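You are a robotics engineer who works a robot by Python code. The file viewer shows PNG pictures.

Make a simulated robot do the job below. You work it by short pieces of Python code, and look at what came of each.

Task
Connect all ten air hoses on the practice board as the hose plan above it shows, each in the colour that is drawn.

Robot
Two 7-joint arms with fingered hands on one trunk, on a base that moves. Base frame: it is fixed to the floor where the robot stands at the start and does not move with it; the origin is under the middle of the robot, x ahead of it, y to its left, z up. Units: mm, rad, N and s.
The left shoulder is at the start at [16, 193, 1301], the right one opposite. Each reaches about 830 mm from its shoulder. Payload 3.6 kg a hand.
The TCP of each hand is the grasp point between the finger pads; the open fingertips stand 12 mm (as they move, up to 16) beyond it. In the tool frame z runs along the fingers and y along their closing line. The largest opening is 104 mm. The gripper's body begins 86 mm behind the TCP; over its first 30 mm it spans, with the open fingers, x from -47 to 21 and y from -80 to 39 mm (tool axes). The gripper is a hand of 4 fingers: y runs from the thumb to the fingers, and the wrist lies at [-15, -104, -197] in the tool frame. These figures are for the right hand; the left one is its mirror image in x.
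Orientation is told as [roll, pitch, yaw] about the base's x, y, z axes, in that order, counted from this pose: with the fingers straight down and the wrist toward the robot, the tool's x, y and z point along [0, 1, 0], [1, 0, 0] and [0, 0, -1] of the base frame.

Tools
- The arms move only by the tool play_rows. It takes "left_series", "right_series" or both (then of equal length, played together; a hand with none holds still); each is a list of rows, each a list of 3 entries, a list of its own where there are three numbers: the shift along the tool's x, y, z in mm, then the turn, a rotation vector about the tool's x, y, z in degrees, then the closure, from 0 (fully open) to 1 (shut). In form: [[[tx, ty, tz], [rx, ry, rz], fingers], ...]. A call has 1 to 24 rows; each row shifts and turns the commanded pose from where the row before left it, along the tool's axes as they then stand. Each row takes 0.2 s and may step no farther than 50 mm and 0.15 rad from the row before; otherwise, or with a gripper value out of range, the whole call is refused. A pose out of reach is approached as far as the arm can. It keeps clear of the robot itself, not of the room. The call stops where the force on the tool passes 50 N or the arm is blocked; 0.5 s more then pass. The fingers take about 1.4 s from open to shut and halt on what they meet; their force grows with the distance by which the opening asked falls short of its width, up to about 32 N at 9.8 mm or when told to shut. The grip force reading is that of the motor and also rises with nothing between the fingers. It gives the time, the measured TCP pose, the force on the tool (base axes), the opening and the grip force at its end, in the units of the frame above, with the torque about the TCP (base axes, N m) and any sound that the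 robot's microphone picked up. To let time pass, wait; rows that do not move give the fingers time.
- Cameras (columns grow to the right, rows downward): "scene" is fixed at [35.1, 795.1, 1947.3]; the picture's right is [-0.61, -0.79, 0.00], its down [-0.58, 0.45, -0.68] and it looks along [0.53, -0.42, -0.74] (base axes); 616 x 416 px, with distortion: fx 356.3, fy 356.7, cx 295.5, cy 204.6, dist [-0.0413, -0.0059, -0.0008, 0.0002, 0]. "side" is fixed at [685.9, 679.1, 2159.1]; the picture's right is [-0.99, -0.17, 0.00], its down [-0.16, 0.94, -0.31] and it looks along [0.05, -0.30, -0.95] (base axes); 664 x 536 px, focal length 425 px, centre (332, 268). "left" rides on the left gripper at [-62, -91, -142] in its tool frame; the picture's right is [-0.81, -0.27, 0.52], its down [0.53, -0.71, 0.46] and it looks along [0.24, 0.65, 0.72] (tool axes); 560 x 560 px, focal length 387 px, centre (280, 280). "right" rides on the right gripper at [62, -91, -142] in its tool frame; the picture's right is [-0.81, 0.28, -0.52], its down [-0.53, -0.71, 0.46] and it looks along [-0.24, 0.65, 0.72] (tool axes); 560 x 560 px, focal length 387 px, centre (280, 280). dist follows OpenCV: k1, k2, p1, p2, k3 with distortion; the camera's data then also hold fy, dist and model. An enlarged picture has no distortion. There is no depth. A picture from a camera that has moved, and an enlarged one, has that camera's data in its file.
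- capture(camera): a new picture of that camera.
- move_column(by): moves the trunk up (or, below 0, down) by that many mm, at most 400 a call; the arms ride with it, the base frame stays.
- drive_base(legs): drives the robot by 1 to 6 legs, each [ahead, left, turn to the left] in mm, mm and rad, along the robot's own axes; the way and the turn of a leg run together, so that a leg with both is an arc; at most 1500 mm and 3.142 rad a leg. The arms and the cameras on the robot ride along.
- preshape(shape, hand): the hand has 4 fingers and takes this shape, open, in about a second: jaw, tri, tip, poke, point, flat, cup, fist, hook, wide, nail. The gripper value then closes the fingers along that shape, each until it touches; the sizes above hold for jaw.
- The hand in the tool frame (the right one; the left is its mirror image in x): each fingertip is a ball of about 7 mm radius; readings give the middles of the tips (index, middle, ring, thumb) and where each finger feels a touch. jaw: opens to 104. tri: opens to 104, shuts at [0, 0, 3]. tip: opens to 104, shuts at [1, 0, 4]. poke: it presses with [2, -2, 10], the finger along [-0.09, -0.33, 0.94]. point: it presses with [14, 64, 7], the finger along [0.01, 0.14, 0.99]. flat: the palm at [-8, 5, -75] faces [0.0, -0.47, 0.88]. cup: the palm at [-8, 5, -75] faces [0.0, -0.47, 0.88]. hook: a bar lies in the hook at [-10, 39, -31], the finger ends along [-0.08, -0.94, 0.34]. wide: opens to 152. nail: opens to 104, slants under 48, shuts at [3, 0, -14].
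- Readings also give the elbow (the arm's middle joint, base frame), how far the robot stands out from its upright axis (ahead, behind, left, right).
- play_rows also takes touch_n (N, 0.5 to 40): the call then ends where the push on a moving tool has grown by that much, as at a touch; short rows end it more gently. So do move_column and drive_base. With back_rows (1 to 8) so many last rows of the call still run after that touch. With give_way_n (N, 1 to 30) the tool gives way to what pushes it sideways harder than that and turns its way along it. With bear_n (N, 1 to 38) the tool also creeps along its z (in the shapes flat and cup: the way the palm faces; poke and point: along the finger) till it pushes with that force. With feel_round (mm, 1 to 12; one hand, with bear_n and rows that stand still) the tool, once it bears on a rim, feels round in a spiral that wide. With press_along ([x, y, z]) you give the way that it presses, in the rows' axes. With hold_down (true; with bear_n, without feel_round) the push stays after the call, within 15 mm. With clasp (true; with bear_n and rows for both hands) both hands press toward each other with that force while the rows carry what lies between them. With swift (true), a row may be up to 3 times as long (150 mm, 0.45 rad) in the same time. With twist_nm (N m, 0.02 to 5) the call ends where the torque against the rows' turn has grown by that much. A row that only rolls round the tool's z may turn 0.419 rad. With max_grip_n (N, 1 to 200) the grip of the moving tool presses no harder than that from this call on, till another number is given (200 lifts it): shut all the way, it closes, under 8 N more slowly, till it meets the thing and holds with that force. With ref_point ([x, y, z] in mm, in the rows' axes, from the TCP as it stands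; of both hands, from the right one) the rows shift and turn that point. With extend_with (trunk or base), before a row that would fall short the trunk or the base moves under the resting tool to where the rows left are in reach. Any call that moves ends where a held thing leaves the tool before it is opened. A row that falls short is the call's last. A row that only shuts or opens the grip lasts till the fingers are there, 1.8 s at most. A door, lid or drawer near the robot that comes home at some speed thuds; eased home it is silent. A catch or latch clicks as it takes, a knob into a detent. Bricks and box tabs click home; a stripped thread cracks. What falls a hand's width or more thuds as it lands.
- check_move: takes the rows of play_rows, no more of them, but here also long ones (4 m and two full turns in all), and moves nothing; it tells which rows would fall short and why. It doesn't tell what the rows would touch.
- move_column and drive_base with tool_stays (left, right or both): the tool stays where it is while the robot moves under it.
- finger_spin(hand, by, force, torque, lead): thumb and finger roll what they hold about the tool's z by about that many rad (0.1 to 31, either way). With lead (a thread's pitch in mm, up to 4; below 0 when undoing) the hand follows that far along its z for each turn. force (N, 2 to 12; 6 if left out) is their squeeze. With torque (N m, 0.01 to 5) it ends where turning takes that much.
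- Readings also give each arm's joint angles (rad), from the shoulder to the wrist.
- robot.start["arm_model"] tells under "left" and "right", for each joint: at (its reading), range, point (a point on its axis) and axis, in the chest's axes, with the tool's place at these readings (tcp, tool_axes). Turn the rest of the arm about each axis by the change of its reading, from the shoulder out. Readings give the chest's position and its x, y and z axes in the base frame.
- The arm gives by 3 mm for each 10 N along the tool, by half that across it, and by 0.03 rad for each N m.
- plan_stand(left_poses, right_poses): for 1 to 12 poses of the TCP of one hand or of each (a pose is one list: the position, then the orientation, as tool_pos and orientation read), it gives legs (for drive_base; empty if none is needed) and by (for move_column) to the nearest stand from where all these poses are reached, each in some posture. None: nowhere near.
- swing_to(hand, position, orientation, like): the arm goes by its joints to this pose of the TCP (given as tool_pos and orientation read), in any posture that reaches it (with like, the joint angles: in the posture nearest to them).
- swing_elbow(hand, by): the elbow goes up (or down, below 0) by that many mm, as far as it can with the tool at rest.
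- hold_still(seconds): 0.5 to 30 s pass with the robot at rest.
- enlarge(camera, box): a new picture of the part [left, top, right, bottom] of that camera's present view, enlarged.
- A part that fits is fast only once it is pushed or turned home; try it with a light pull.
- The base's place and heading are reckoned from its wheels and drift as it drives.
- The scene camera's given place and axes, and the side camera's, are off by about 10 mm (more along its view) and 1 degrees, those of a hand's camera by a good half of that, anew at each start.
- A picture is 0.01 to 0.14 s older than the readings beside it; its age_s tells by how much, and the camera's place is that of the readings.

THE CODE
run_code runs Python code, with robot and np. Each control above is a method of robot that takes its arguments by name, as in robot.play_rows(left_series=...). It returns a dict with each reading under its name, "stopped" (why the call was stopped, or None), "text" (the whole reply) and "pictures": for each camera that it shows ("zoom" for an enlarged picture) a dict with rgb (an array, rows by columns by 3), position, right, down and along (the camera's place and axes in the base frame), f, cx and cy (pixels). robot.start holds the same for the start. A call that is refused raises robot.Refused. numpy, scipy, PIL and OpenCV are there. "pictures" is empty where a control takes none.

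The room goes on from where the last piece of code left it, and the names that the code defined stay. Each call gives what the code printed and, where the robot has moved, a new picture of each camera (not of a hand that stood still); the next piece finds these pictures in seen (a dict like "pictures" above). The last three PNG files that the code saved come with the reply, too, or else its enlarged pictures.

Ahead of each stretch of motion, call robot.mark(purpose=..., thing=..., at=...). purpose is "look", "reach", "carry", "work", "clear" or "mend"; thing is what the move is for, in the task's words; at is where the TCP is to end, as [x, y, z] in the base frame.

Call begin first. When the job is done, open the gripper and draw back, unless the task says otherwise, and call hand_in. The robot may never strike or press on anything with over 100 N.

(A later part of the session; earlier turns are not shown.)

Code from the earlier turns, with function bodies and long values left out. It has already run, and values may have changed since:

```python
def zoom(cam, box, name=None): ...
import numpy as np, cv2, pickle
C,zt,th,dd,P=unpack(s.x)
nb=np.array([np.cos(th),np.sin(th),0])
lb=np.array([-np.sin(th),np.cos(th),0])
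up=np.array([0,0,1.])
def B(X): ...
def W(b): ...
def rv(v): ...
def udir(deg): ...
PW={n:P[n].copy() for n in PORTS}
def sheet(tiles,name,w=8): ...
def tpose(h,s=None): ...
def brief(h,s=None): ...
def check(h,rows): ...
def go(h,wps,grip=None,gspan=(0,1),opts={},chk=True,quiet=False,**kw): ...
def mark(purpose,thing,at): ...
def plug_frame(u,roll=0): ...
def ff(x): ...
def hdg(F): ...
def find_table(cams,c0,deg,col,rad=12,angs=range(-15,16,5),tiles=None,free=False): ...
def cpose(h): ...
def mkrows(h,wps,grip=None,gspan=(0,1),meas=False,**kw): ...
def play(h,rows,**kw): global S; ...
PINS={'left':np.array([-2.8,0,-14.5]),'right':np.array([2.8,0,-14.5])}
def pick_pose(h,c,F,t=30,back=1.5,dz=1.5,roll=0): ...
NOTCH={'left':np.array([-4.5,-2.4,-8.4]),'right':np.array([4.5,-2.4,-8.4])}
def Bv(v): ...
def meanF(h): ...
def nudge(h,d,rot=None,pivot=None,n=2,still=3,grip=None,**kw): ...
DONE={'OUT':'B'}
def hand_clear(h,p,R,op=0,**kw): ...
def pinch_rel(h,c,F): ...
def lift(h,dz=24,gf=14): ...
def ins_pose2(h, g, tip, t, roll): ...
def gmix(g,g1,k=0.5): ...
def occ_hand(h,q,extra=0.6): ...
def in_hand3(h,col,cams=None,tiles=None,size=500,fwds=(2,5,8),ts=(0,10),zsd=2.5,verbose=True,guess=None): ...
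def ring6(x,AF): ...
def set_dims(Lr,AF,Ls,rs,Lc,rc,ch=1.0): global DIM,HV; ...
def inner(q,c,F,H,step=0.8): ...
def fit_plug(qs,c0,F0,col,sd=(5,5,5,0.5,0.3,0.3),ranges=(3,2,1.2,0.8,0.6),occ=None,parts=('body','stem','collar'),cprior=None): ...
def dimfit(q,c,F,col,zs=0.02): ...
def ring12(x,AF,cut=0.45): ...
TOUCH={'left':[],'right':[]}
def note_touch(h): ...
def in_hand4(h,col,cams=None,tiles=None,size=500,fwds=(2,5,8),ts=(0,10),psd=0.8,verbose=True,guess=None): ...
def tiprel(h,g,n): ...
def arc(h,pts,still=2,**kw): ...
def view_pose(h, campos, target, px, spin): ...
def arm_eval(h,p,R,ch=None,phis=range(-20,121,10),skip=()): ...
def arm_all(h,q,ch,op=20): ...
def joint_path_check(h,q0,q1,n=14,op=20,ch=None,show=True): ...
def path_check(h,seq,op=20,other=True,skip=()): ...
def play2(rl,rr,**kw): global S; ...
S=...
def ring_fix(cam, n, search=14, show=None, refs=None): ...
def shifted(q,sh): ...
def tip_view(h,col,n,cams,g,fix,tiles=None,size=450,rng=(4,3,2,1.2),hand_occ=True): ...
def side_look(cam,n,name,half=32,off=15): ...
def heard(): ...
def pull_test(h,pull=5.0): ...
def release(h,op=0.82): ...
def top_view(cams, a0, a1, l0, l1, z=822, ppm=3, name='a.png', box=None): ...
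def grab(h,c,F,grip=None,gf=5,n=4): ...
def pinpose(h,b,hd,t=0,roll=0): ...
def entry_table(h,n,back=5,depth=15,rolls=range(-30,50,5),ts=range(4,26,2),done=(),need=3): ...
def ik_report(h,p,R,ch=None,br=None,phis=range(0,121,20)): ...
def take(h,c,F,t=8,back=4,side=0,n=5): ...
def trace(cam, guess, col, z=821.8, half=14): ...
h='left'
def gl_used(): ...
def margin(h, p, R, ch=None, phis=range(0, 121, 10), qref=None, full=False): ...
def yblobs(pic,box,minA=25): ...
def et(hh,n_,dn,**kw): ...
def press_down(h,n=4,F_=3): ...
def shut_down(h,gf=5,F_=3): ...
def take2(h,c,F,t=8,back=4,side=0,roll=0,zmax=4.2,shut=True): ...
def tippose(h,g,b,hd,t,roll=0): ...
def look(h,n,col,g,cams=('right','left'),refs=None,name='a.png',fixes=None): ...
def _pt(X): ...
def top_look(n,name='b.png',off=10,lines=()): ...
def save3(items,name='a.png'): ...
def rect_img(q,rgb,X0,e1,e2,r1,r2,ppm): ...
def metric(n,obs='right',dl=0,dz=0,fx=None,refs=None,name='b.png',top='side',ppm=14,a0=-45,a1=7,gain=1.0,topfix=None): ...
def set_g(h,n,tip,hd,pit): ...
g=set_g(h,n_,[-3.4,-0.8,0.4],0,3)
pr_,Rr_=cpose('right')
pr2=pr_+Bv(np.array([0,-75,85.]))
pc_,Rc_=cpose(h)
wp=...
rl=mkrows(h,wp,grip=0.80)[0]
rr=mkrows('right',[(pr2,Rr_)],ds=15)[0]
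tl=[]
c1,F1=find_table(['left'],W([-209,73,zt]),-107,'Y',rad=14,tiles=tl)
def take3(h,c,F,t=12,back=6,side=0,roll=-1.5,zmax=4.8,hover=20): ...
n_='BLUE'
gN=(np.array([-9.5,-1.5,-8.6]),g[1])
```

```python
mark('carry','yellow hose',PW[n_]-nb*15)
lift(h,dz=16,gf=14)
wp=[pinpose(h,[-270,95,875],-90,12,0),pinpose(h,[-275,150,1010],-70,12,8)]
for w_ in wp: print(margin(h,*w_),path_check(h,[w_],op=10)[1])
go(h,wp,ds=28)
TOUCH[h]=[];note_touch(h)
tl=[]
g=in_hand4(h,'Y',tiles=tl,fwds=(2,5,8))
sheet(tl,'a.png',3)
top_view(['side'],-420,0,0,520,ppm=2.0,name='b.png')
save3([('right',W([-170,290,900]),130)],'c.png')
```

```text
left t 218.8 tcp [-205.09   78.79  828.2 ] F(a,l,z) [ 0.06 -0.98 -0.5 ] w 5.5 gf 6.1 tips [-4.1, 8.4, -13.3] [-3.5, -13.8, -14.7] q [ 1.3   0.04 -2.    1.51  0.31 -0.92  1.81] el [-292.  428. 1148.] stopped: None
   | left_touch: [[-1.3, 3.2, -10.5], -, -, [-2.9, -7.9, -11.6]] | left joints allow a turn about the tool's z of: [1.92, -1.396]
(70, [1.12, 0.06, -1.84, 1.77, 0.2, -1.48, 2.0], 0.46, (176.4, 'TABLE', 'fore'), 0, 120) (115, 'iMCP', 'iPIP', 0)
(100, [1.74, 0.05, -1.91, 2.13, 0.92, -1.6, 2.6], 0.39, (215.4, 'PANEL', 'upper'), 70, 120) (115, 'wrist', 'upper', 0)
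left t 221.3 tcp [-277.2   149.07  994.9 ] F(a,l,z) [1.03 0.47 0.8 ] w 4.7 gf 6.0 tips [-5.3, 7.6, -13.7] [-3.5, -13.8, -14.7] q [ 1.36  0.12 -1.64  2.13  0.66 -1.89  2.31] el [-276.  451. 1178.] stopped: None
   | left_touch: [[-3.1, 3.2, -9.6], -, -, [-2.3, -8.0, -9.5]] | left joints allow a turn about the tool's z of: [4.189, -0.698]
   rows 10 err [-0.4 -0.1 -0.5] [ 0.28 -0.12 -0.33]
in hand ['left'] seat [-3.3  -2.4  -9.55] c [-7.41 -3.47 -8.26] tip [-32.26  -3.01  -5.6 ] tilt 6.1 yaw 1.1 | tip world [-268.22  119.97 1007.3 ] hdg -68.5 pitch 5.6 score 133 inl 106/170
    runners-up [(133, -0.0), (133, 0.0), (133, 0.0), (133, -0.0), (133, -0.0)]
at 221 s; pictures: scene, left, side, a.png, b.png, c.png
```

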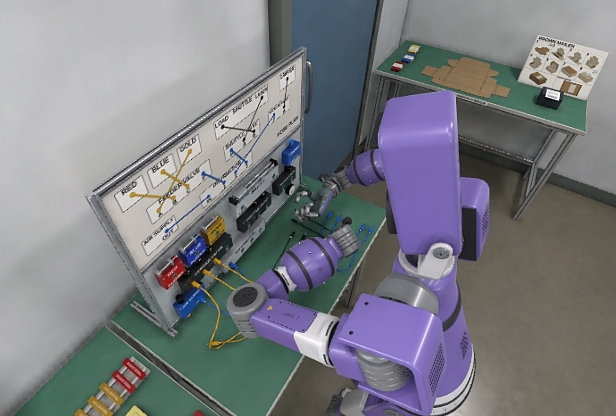

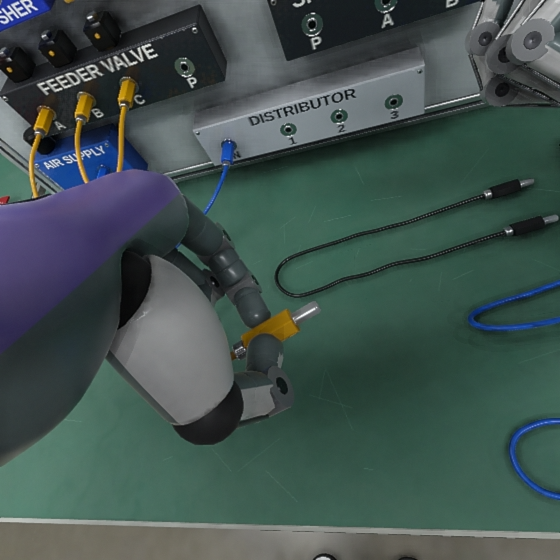

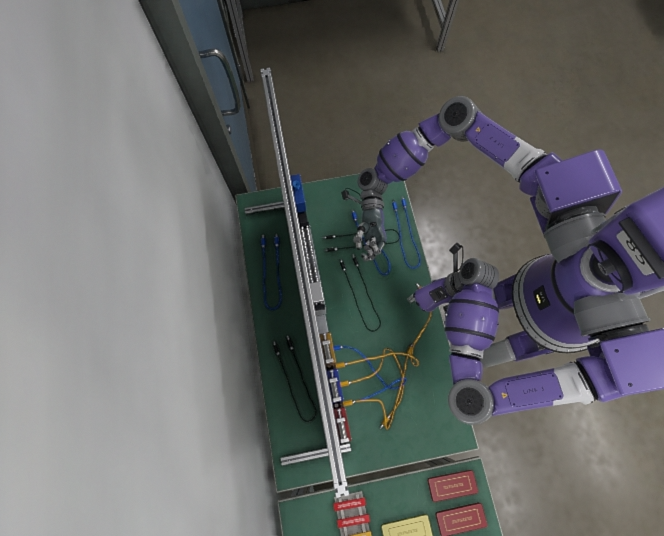

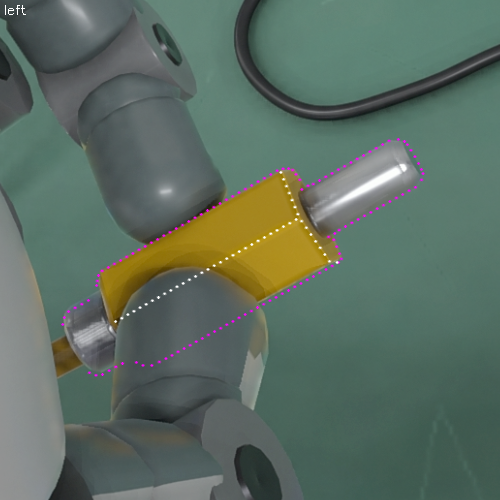

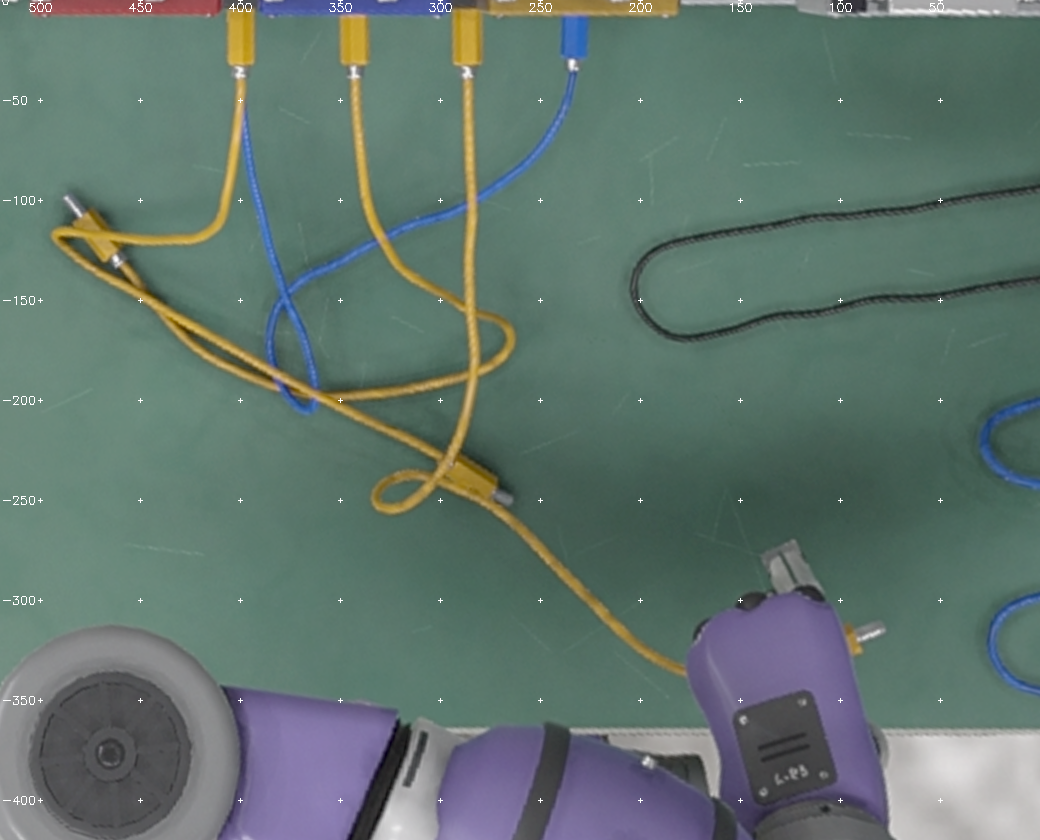

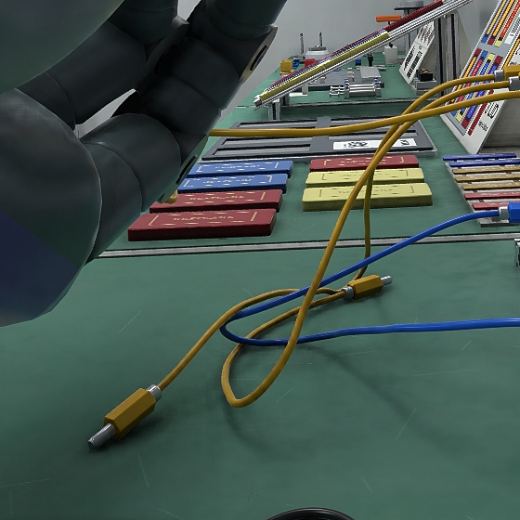

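```python
TR=(12,20)
pp,RR=ins_pose2(h,g,PW[n_]-nb*14+up*2.0,*TR)
wp=[tippose(h,g,[-170,260,1080],-35,12,14),(pp-nb*35+up*3-lb*6,rv(up*np.radians(-6))@RR),(pp,RR)]
for w_ in wp: print(margin(h,*w_),hand_clear(h,*w_,8)[0],path_check(h,[w_],op=10)[1])
go(h,wp,ds=30)
TOUCH[h]=[]; note_touch(h)
print('by pose',tiprel(h,g,n_))
fx=metric(n_,refs=['BLUE','GOLD'],name='a.png',ppm=18)
```

```text
(100, [1.89, 0.45, -1.77, 2.13, 1.24, -1.66, 2.74], 0.27, (235.6, 'PANEL', 'fore'), 80, 120) (157.2, 'BLUE', 'iPIP') (224, 'wrist', 'upper', 0)
(90, [1.73, 0.54, -1.58, 1.69, 1.24, -1.72, 2.69], 0.28, (124.5, 'PANEL', 'fore'), 70, 120) (66.2, 'RED', 'iPIP') (285, 'thIP', 'iDIP', 0)
(100, [1.86, 0.46, -1.77, 1.5, 1.36, -1.59, 2.7], 0.3, (90.7, 'PANEL', 'fore'), 70, 120) (31.3, 'PANEL', 'cam') (298, 'thIP', 'iDIP', 0)
left t 224.5 tcp [ -44.53  350.98 1068.6 ] F(a,l,z) [ 0.19 -0.07  0.2 ] w 4.7 gf 6.6 tips [-3.8, 7.9, -14.9] [-4.2, -13.7, -15.2] q [ 1.69  0.46 -1.51  1.51  1.18 -1.76  2.66] el [-271.  549. 1279.] stopped: None
   | left_touch: [[-2.6, 2.3, -10.2], -, -, [-3.4, -8.2, -10.5]] | left joints allow a turn about the tool's z of: [6.283, -0.698]
   rows 13 err [ 0.8 -2.7  1.2] [ 0.26 -0.03 -0.02]
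by pose [-14.22  -2.91   3.25]
ring fix right [('GOLD', 85)] [ 0.47 -0.3   1.36]
at 225 s; pictures: scene, left, side, a.png
```

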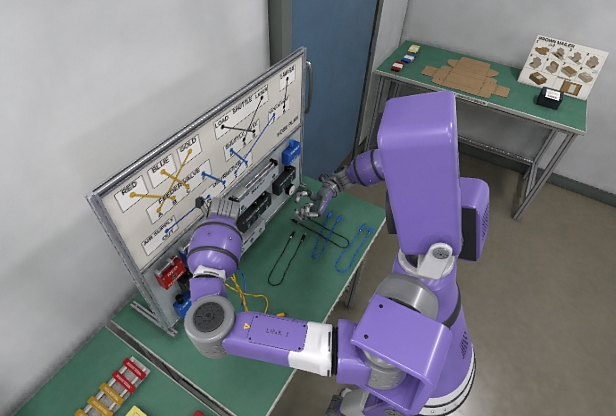

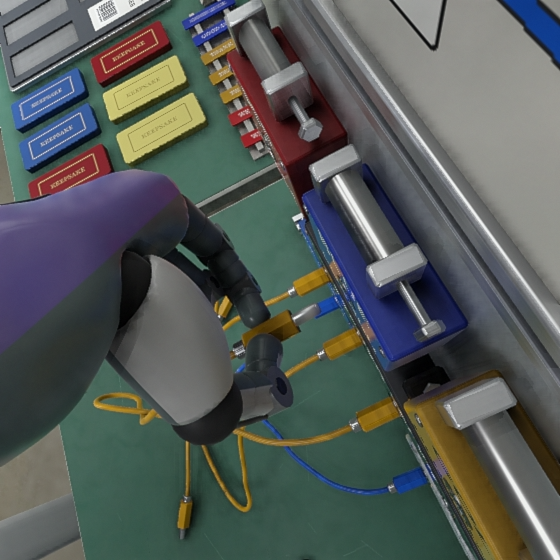

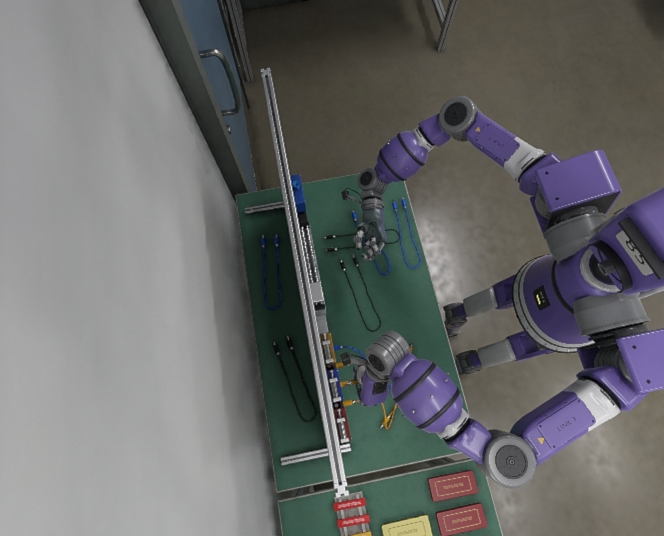

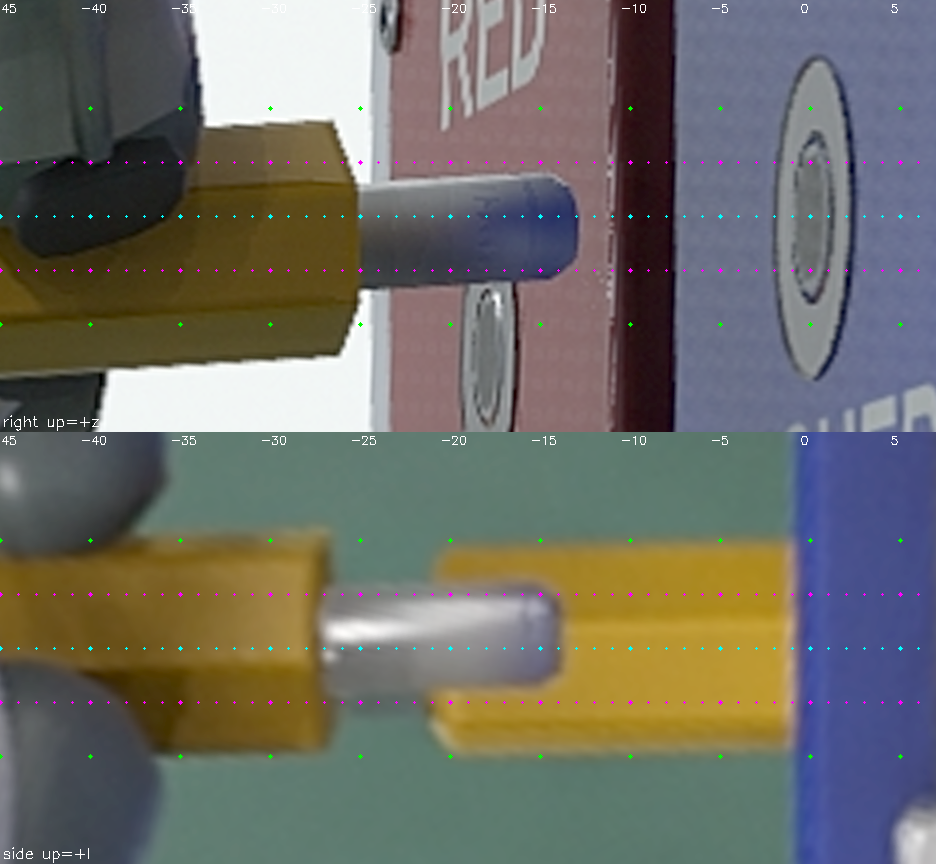

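```python
g=set_g(h,n_,[-13.8,0.8,-0.6],1.5,3)
mark('work','yellow hose',tpose(h)[0]+nb*28)
nudge(h,[11,-0.5,0.5],n=3,still=2)
print('by pose',tiprel(h,g,n_))
fx=metric(n_,refs=['GOLD'],name='a.png',ppm=18)
```

```text
moved [11.83  0.82 -0.8 ] F [ 0.25  0.   -0.14] gf 5.9 w 4.7 tips [-3.8, 7.9, -14.9] [-4.2, -13.7, -15.2]  []
by pose [-1.99  1.52 -1.27]
ring fix right [('GOLD', 85)] [ 0.52 -0.3   1.26]
at 226 s; pictures: scene, left, side, a.png
```

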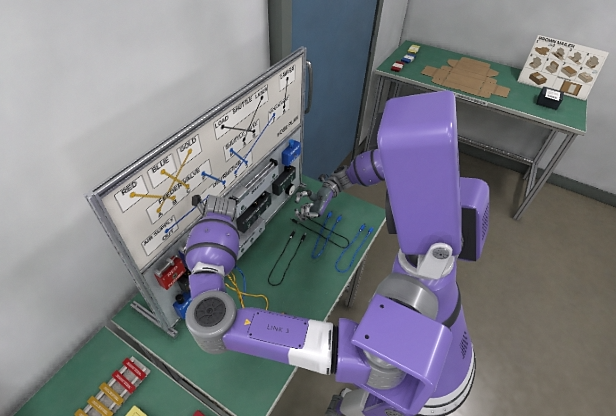

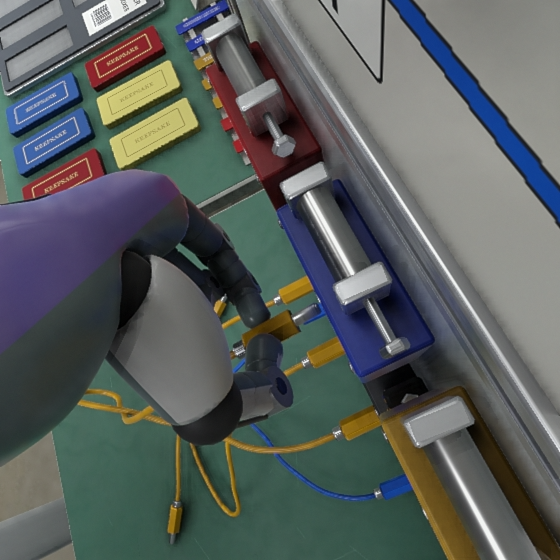

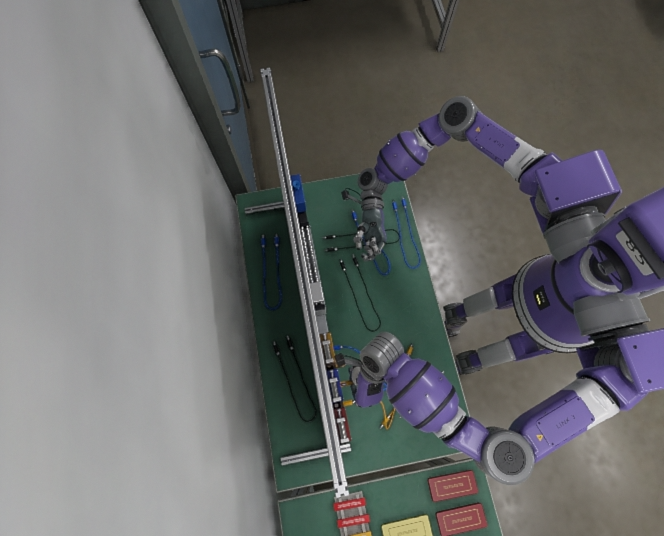

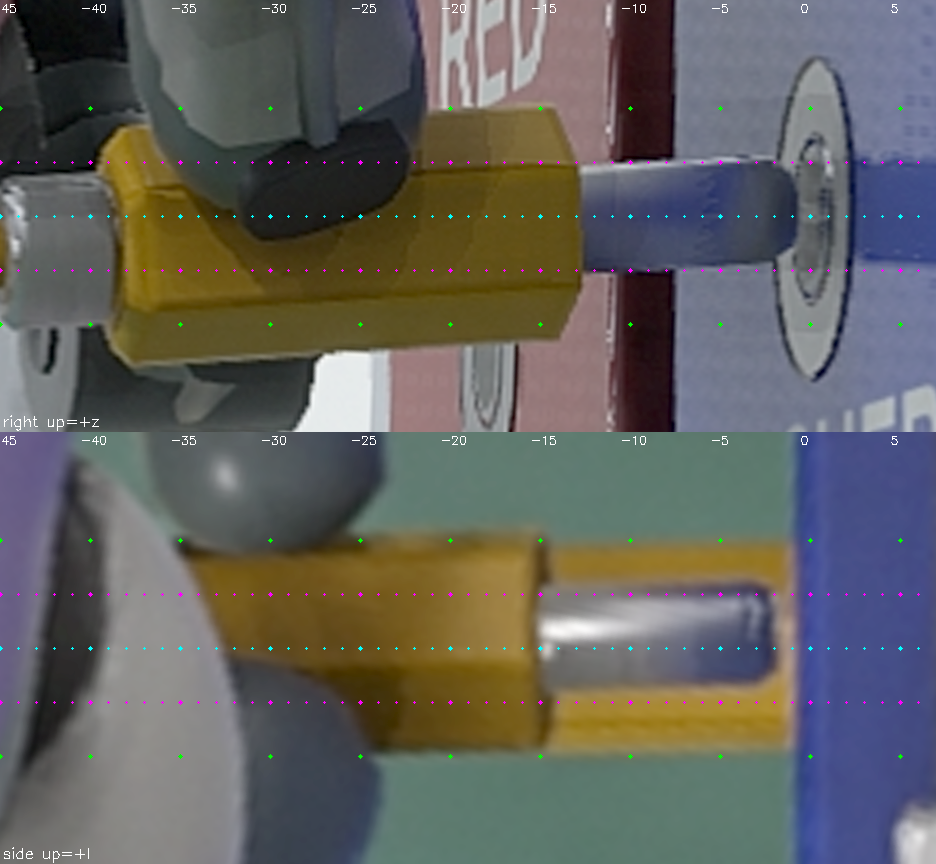

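```python
def snapped(): return 'snap' in S['text']
def seat(h,n,g,corr=(0,0),depth=6.5,minclr=4.0,final=(0,1.3),push=13.5):
    a0=tiprel(h,g,n)[0]
    nudge(h,[depth-a0,corr[0],corr[1]],n=3,still=2,touch_n=10)
    t_=tiprel(h,g,n); F_=meanF(h)
    print('entered by pose',t_,'stopped',S['stopped'])
    if S['stopped'] or t_[0]<3.8 or -F_[0]>7.5:
        print('NOT IN'); return False
    p,R=tpose(h)
    rem=17-t_[0]
    for dt in np.arange(0,-6.1,-0.5):
        R2=rv(lb*np.radians(dt))@R
        cl=[c for c in hand_clear(h,p+nb*rem+up*1,R2,5,top=8) if c[2] in('cam','brk','wrist','flange')]
        if not cl or cl[0][0]>=minclr: break
    print('lean',dt,cl[:2])
    nudge(h,[push+6-t_[0],final[0],final[1]],rot=[0,dt,0],pivot=p+R@NOTCH[h],n=5,still=2,max_grip_n=32)
    print('by pose',tiprel(h,g,n),hand_clear(h,*tpose(h),4))
    return snapped()
g=set_g(h,n_,[-1.8,0.8,0.3],1.5,3)
ok=seat(h,n_,g,corr=(-0.5,0))
print(ok)
fx=metric(n_,refs=['GOLD'],name='a.png',ppm=14)
```

```text
moved [6.02 0.11 1.5 ] F [-2.1   0.55 -0.68] gf 12.1 w 5.2 tips [-3.8, 7.9, -14.9] [-3.0, -13.1, -15.0]  []
entered by pose [4.23 0.88 1.77] stopped None
lean -1.0 [(5.1, 'PANEL', 'cam')]
moved [12.01 -0.42 -0.3 ] F [-15.66   2.46  -0.52] gf 32.7 w 3.4 tips [-3.5, 7.3, -12.3] [-2.5, -12.4, -15.1]  ['heard: snap']
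by pose [16.12  0.57  1.78] [(4.4, 'PANEL', 'cam'), (6.5, 'BLUE', 'i'), (7.5, 'RED', 'iPIP')]
True
ring fix right [('GOLD', 85)] [ 1.02 -0.46  1.37]
at 229 s; pictures: scene, left, side, a.png
```

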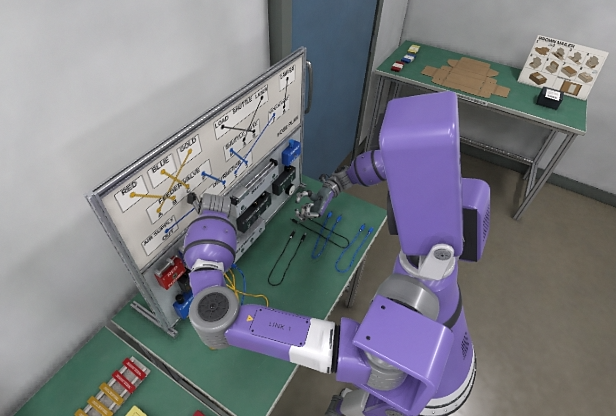

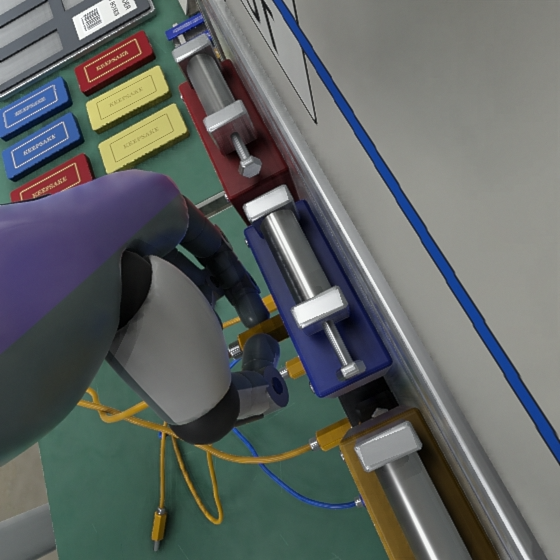

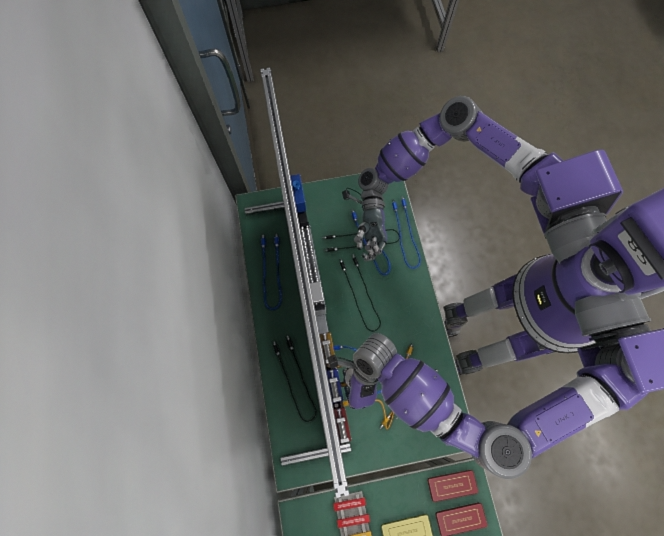

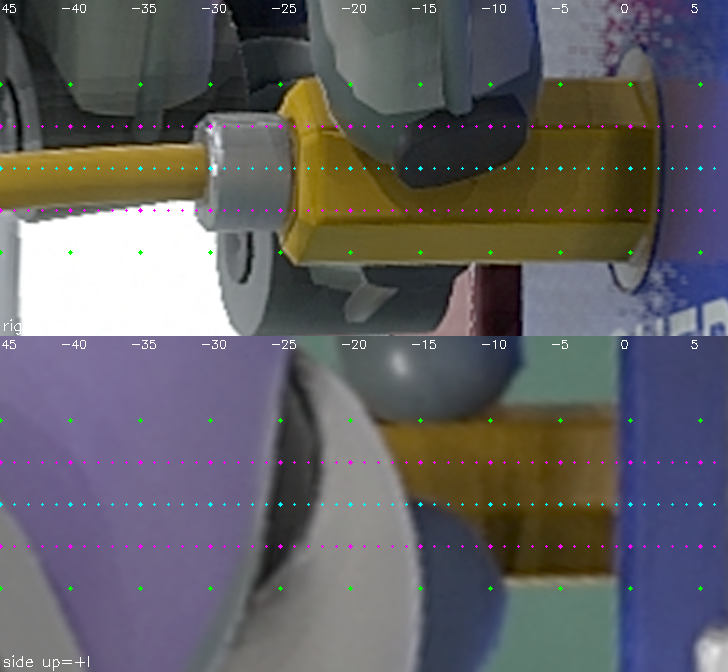

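```python
def leave(h,n,extra=(),grip=0.80,other=None,ds=44):
    pull_test(h)
    F_=meanF(h); DONE[n]=1
    mark('clear','hose',tpose(h)[0]-nb*55+up*38)
    release(h)
    pc_,Rc_=cpose(h); sg=1 if h=='left' else -1
    return [(pc_-nb*26+up*2,Rc_),(pc_-nb*55+up*38-lb*8*sg,rv(up*np.radians(-8*sg))@Rc_)]
wp=leave(h,n_)
wp+=[pinpose(h,[-200,270,1110],-55,12,10),pinpose(h,[-275,255,980],-100,8,5)]
for w_ in wp: print(margin(h,*w_),hand_clear(h,*w_,20)[0])
mark('reach','yellow hose',W([-238,286,815]))
go(h,wp,grip=0.78)
top_view(['side'],-420,0,100,560,ppm=2.0,name='a.png')
save3([('right',W([-170,330,900]),130),('left',W([-235,290,835]),60)],'b.png')
```

```text
moved [-1.39  0.84  0.9 ] F [ 3.36  1.6  -0.75] gf 32.4 w 3.0 tips [-3.5, 7.3, -12.3] [-3.7, -12.2, -14.1]  []
(90, [1.74, 0.47, -1.58, 1.52, 1.22, -1.71, 2.68], 0.29, (93.3, 'PANEL', 'fore'), 70, 120) (10.9, 'plugBLUE', 'i')
(100, [1.95, 0.52, -1.75, 1.68, 1.39, -1.62, 2.66], 0.34, (122.9, 'PANEL', 'fore'), 70, 120) (41.7, 'plugBLUE', 'i')
(100, [1.94, 0.49, -1.74, 2.22, 1.18, -1.62, 2.43], 0.29, (245.4, 'PANEL', 'upper'), 80, 120) (129.7, 'plugBLUE', 'iPIP')
(70, [1.12, 0.64, -1.48, 2.38, 0.45, -1.55, 1.51], 0.13, (220.4, 'BOXES', 'upper'), 0, 120) (150.6, 'TABLE', 'i')
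left t 235.4 tcp [-276.07  255.57  964.7 ] F(a,l,z) [0.29 0.21 0.4 ] w 22.2 gf 0.1 tips [-2.3, 18.4, -13.1] [-2.9, -19.3, -15.5] q [ 1.6   0.58 -1.97  2.38  0.53 -1.35  1.89] el [-291.  586. 1242.] stopped: None
   | left joints allow a turn about the tool's z of: [1.222, -1.396]
   rows 16 err [ 0.2 -0.4 -0.6] [ 0.11 -0.11 -0.4 ]
at 235 s; pictures: scene, left, side, a.png, b.png
```

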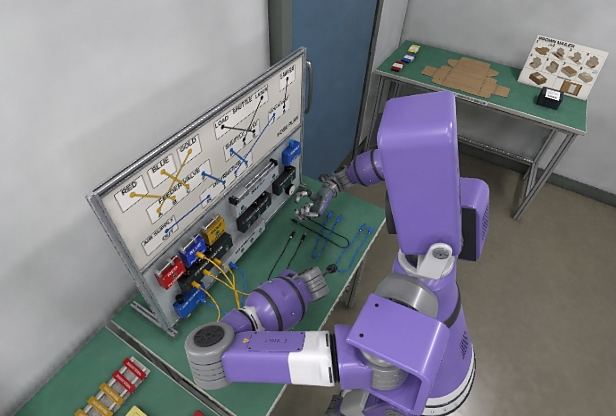

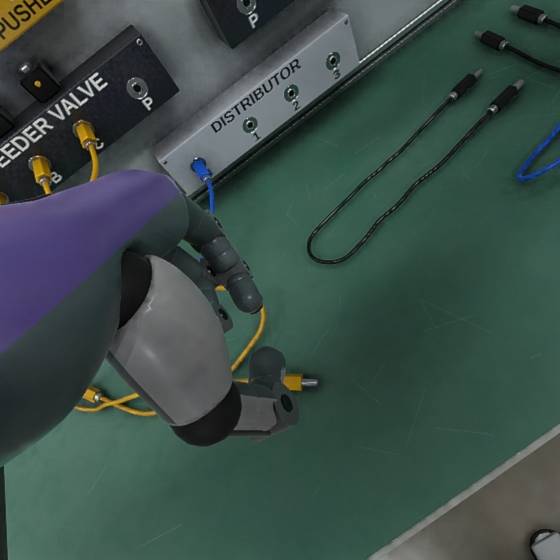

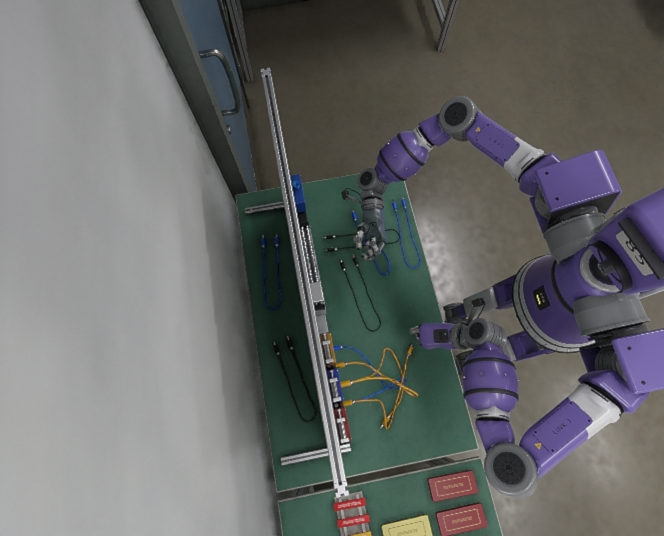

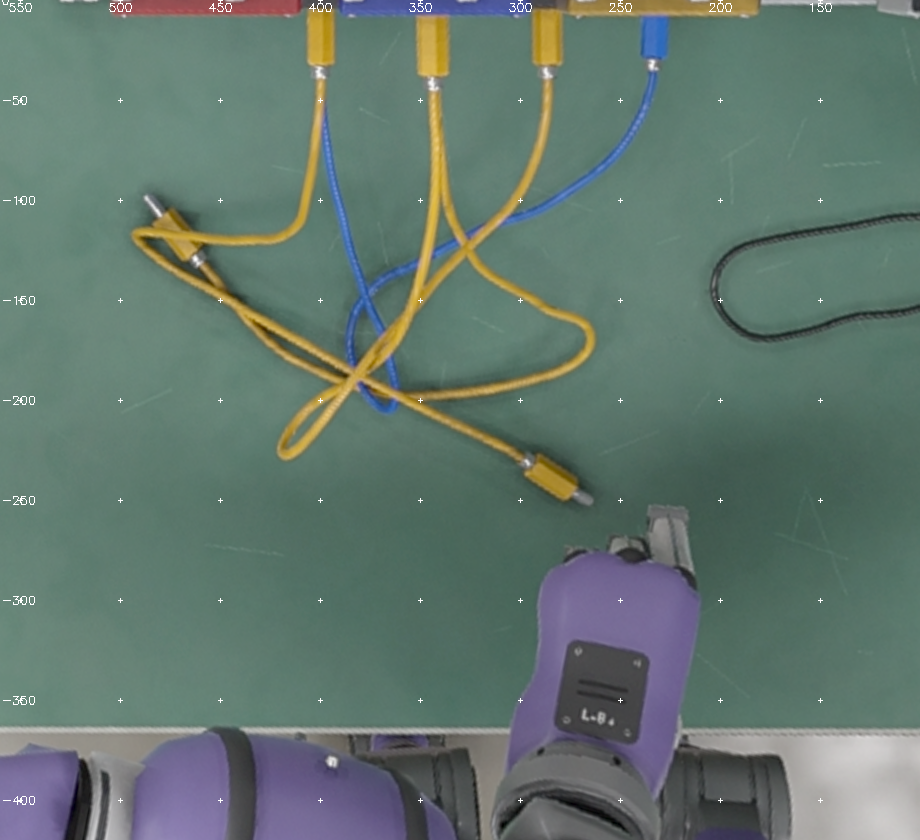

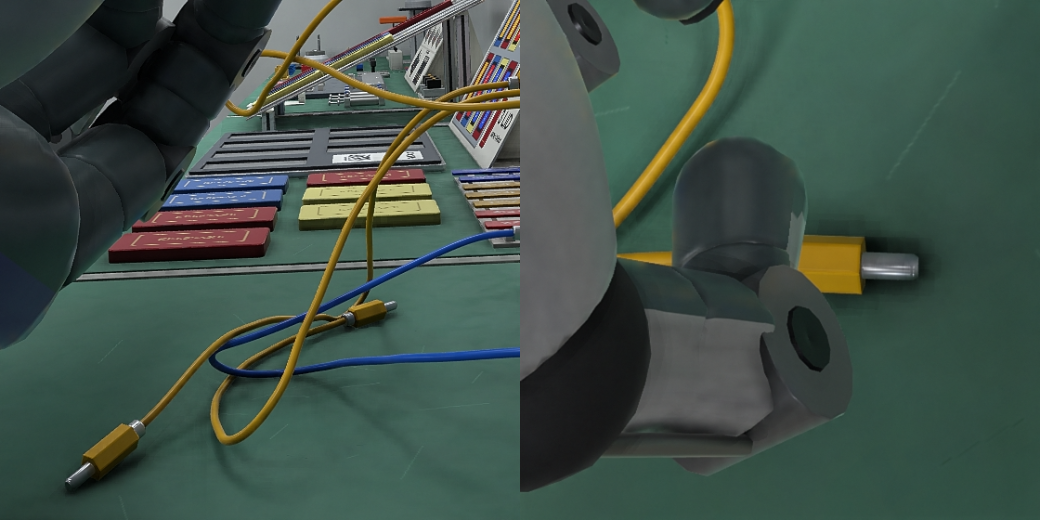

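```python
tl=[]
c1,F1=find_table(['side','right','left'],W([-237,285,zt+2]),-125,'Y',rad=8,tiles=tl,free=True)
sheet(tl,'a.png',3)
print(B(c1),hdg(F1),np.degrees(np.arcsin(F1[2,0])), 'tip',B(c1+25*F1[:,0]))
```

```text
plug [-236.96  285.1   826.63] hdg -124.4 pitch -10.8 roll -2 score 0.86 inl 193/364
[-236.96  285.1   826.63] -124.36724136109252 -10.765544649928222 tip [-250.82  264.83  821.96]
at 235 s; pictures: a.png
```

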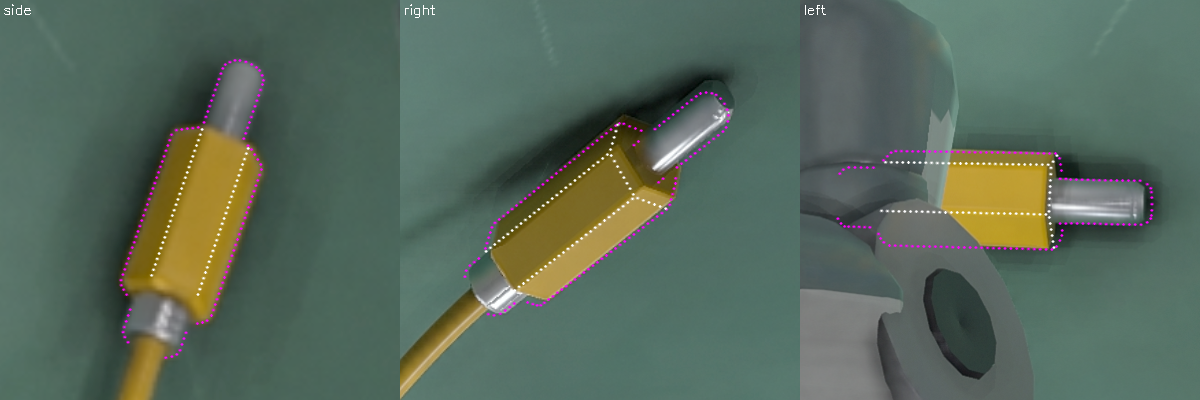

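```python
u_=udir(hdg(F1))
cp=B(c1-F1[:,0]*5.5)
pk,Rk=pinpose(h,[cp[0],cp[1],831.8],hdg(F1),1,-1.5)
print(margin(h,pk,Rk))
go(h,[(pk+up*30,Rk),(pk,Rk)],ds=25,blend=0.5,meas=True)
print(pinch_rel(h,c1,plug_frame(u_)),B(tpose(h)[0]+tpose(h)[1]@PINS[h]))
save3([('right',c1,35),('left',c1,35)],'a.png')
```

```text
(70, [0.75, 0.73, -1.37, 1.94, 0.22, -0.86, 0.84], 0.57, (140.9, 'TABLE', 'fore'), 0, 120)
left t 237.4 tcp [-232.99  291.6   816.3 ] F(a,l,z) [-0.19  0.07 -0.9 ] w 22.2 gf 0.1 tips [-2.3, 18.4, -13.1] [-2.9, -19.3, -15.5] q [ 1.4   0.61 -2.2   1.93  0.04 -0.78  1.61] el [-317.  597. 1192.] stopped: None
   | left joints allow a turn about the tool's z of: [5.585, -2.269]
   rows 8 err [-0.8 -0.1 -1. ] [0.01 0.18 0.25]
[-5.06 -0.72  4.21] [-234.69  289.69  830.84]
at 237 s; pictures: scene, left, side, a.png
```

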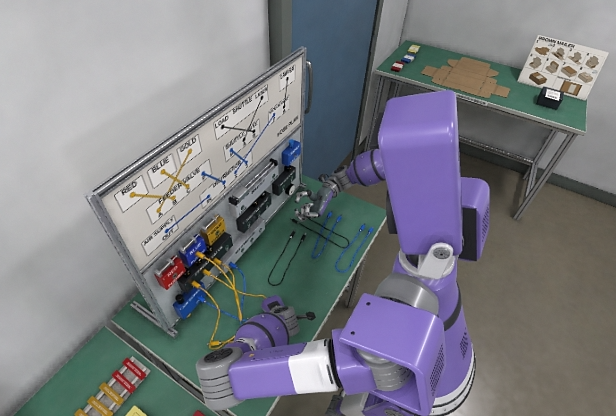

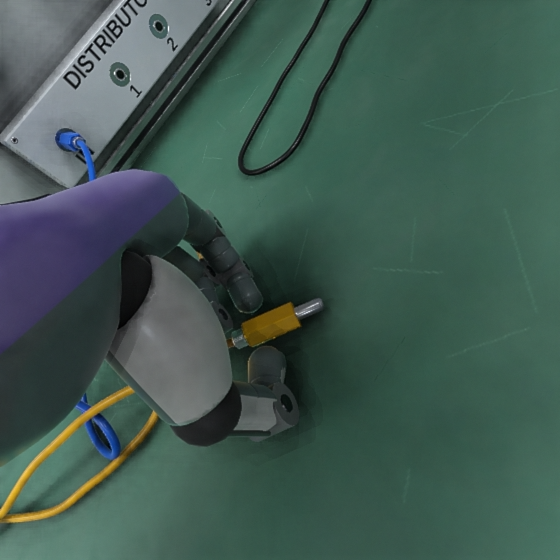

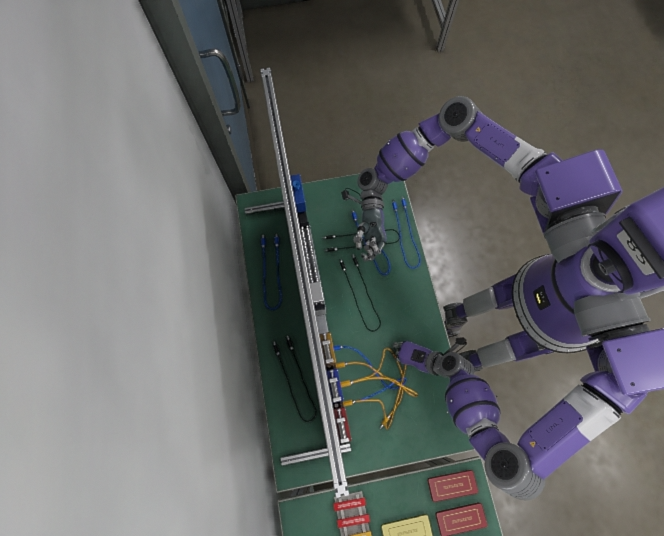

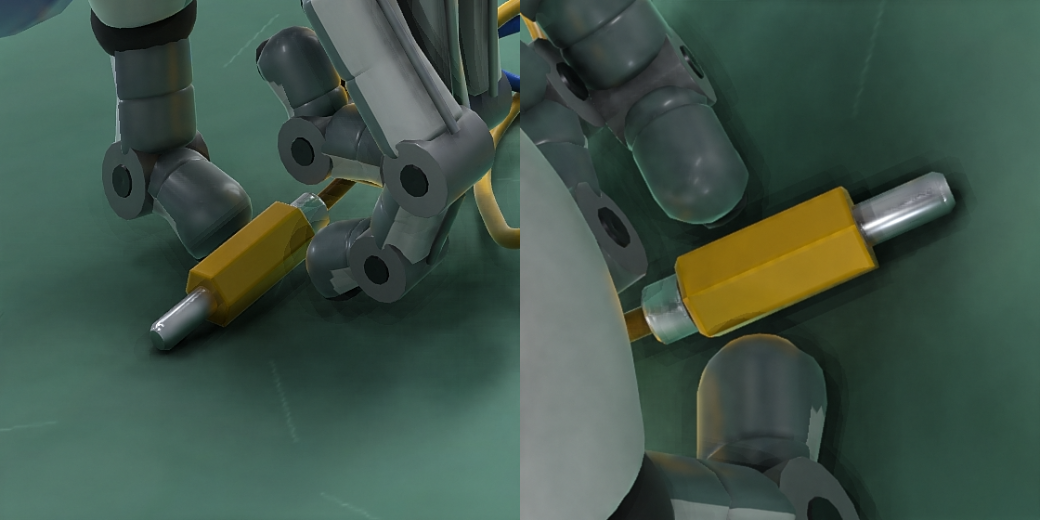

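```python
play(h,[[[0,0,0],[0,0,0],1.0]]*2,max_grip_n=5)
print('w',S[h+'_grip_width'],'gf',S[h+'_gripper_force'],S[h+'_fingertips'][0],S[h+'_fingertips'][3],S.get(h+'_touch'))
TOUCH[h]=[]; note_touch(h)
save3([('right',c1,35),('left',c1,35)],'a.png')
```

```text
w 8.7 gf 5.1 [-2.6, 10.0, -14.4] [-3.3, -12.5, -15.4] [[-2.2, 5.0, -13.0], None, None, [-2.2, -8.2, -13.0]]
at 239 s; pictures: scene, left, side, a.png
```

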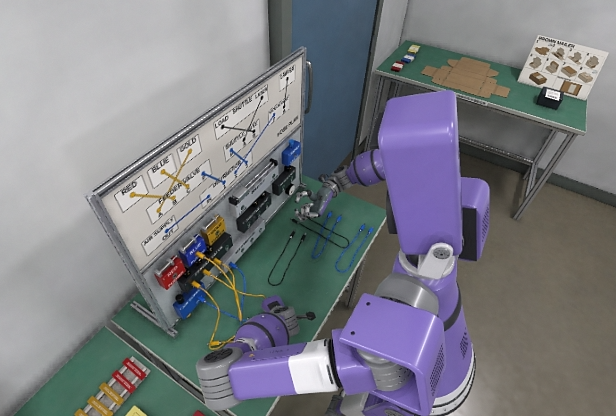

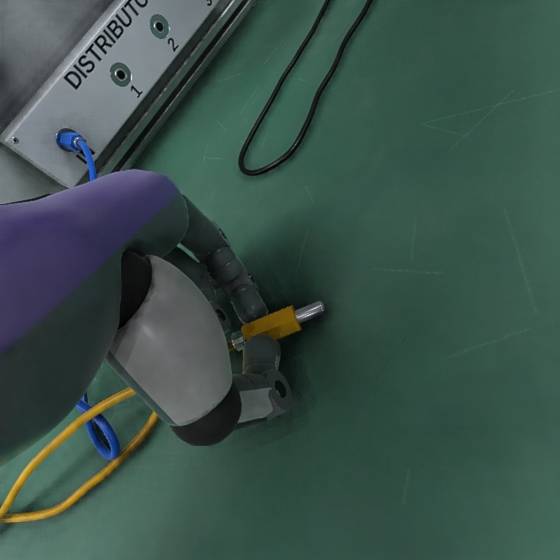

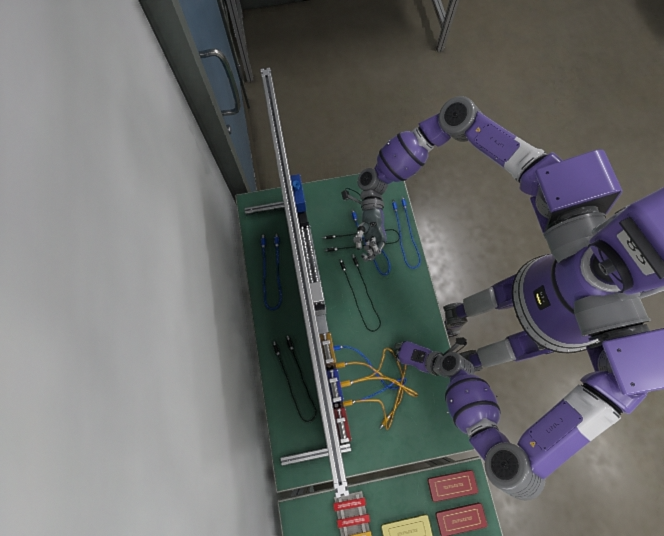

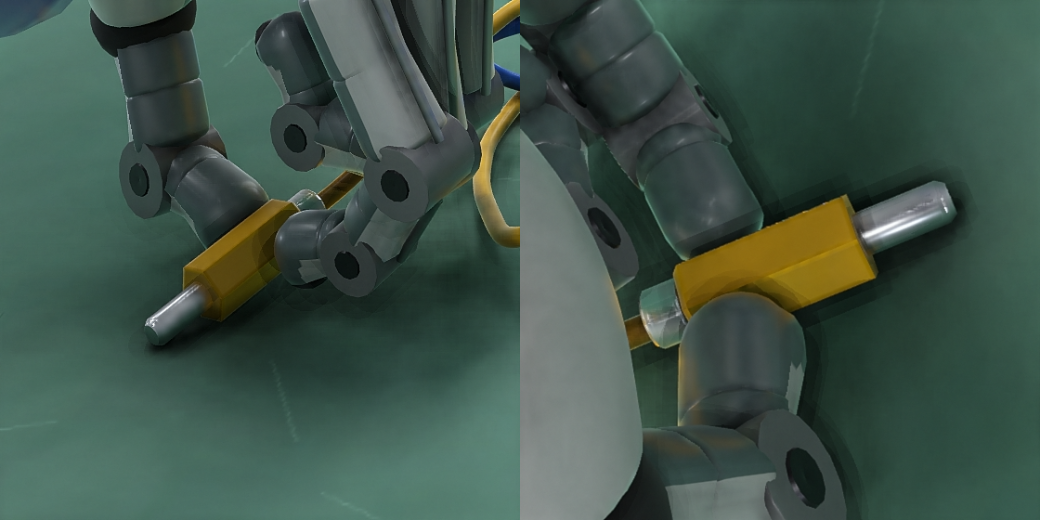

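```python
n_='GOLD'
mark('carry','yellow hose',PW[n_]-nb*15)
lift(h,dz=24,gf=14)
wp=[pinpose(h,[-250,255,925],-100,8,0),pinpose(h,[-215,225,1040],-58,12,10)]
for w_ in wp: print(margin(h,*w_),path_check(h,[w_],op=10)[1])
go(h,wp,ds=28)
TOUCH[h]=[];note_touch(h)
tl=[]
g=in_hand4(h,'Y',tiles=tl,fwds=(3,6,9))
sheet(tl,'a.png',3)
top_view(['side'],-420,0,100,560,ppm=2.0,name='b.png')
save3([('right',W([-150,360,920]),150)],'c.png')
for ro in (0,10,20,30):
    pi_,Ri_=ins_pose2(h,g,PW[n_]+nb*16,13,ro); pp_,RR_=ins_pose2(h,g,PW[n_]-nb*45,13,ro)
    print(ro,margin(h,pi_,Ri_),margin(h,pp_,RR_),hand_clear(h,pi_,Ri_,5))
```

```text
left t 239.7 tcp [-232.27  292.4   841.8 ] F(a,l,z) [0.26 0.12 0.2 ] w 5.1 gf 13.8 tips [-5.7, 7.6, -13.2] [-2.8, -13.0, -15.3] q [ 1.47  0.63 -2.21  2.01  0.1  -0.81  1.59] el [-313.  603. 1209.] stopped: None
   | left_touch: [[-3.6, 4.2, -9.7], -, -, [-4.8, -8.0, -10.0]] | left joints allow a turn about the tool's z of: [5.76, -2.094]
(70, [1.01, 0.65, -1.55, 2.23, 0.21, -1.36, 1.49], 0.29, (200.1, 'BOXES', 'upper'), 0, 120) (216, 'iPIP', 'iPIP', 0)
(100, [1.8, 0.32, -1.85, 2.16, 1.01, -1.58, 2.54], 0.36, (222.8, 'PANEL', 'upper'), 70, 120) (186, 'wrist', 'upper', 0)
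left t 242.5 tcp [-216.8   221.87 1024.8 ] F(a,l,z) [-0.15  0.16 -0.7 ] w 5.0 gf 14.2 tips [-5.7, 7.6, -13.2] [-4.0, -12.6, -15.5] q [ 1.51  0.35 -1.57  2.15  0.84 -1.82  2.35] el [-272.  521. 1224.] stopped: None
   | left_touch: [[-5.8, 3.4, -10.2], -, -, [-5.5, -7.2, -11.2]] | left joints allow a turn about the tool's z of: [1.92, -0.698]
   rows 11 err [ 0.7 -1.4 -0.7] [ 0.12  0.01 -0.07]
in hand ['left'] seat [ -3.3  -1.9 -10.7] c [-11.25  -2.02  -9.61] tip [-36.06  -2.12  -6.49] tilt 7.2 yaw -0.2 | tip world [-198.6   193.23 1038.76] hdg -57.5 pitch 4.7 score 157 inl 121/172
    runners-up [(156, -0.0), (156, -0.0), (153, 0.1), (152, 0.1), (151, -0.0)]
0 (120, [1.91, -0.13, -2.06, 0.94, 1.49, -1.7, 2.65], 0.28, (66.7, 'PANEL', 'fore'), 80, 120) (110, [1.89, 0.02, -1.91, 1.32, 1.4, -1.84, 2.9], 0.1, (117.7, 'PANEL', 'fore'), 100, 120) [(5.2, 'PANEL', 'cam'), (9.5, 'GOLD', 'th'), (12.4, 'BLUE', 'iPIP')]
10 (110, [1.88, 0.02, -1.91, 1.07, 1.43, -1.65, 2.7], 0.3, (65.8, 'PANEL', 'fore'), 70, 120) (90, [1.71, 0.16, -1.6, 1.43, 1.19, -1.92, 2.88], 0.09, (117.5, 'PANEL', 'fore'), 90, 120) [(5.2, 'PANEL', 'cam'), (9.5, 'GOLD', 'th'), (12.0, 'BLUE', 'iPIP')]
20 (90, [1.73, 0.16, -1.59, 1.18, 1.23, -1.7, 2.69], 0.31, (65.6, 'PANEL', 'fore'), 60, 120) (80, [1.61, 0.26, -1.43, 1.52, 1.13, -1.89, 2.86], 0.12, (118.5, 'PANEL', 'fore'), 70, 120) [(5.2, 'PANEL', 'cam'), (9.5, 'GOLD', 'th'), (11.9, 'BLUE', 'iPIP')]
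30 (80, [1.63, 0.25, -1.41, 1.27, 1.19, -1.66, 2.68], 0.33, (66.4, 'PANEL', 'fore'), 40, 120) (70, [1.48, 0.33, -1.25, 1.59, 1.08, -1.85, 2.83], 0.16, (120.2, 'PANEL', 'fore'), 60, 120) [(5.2, 'PANEL', 'cam'), (9.5, 'GOLD', 'th'), (12.0, 'BLUE', 'iPIP')]
at 242 s; pictures: scene, left, side, a.png, b.png, c.png
```

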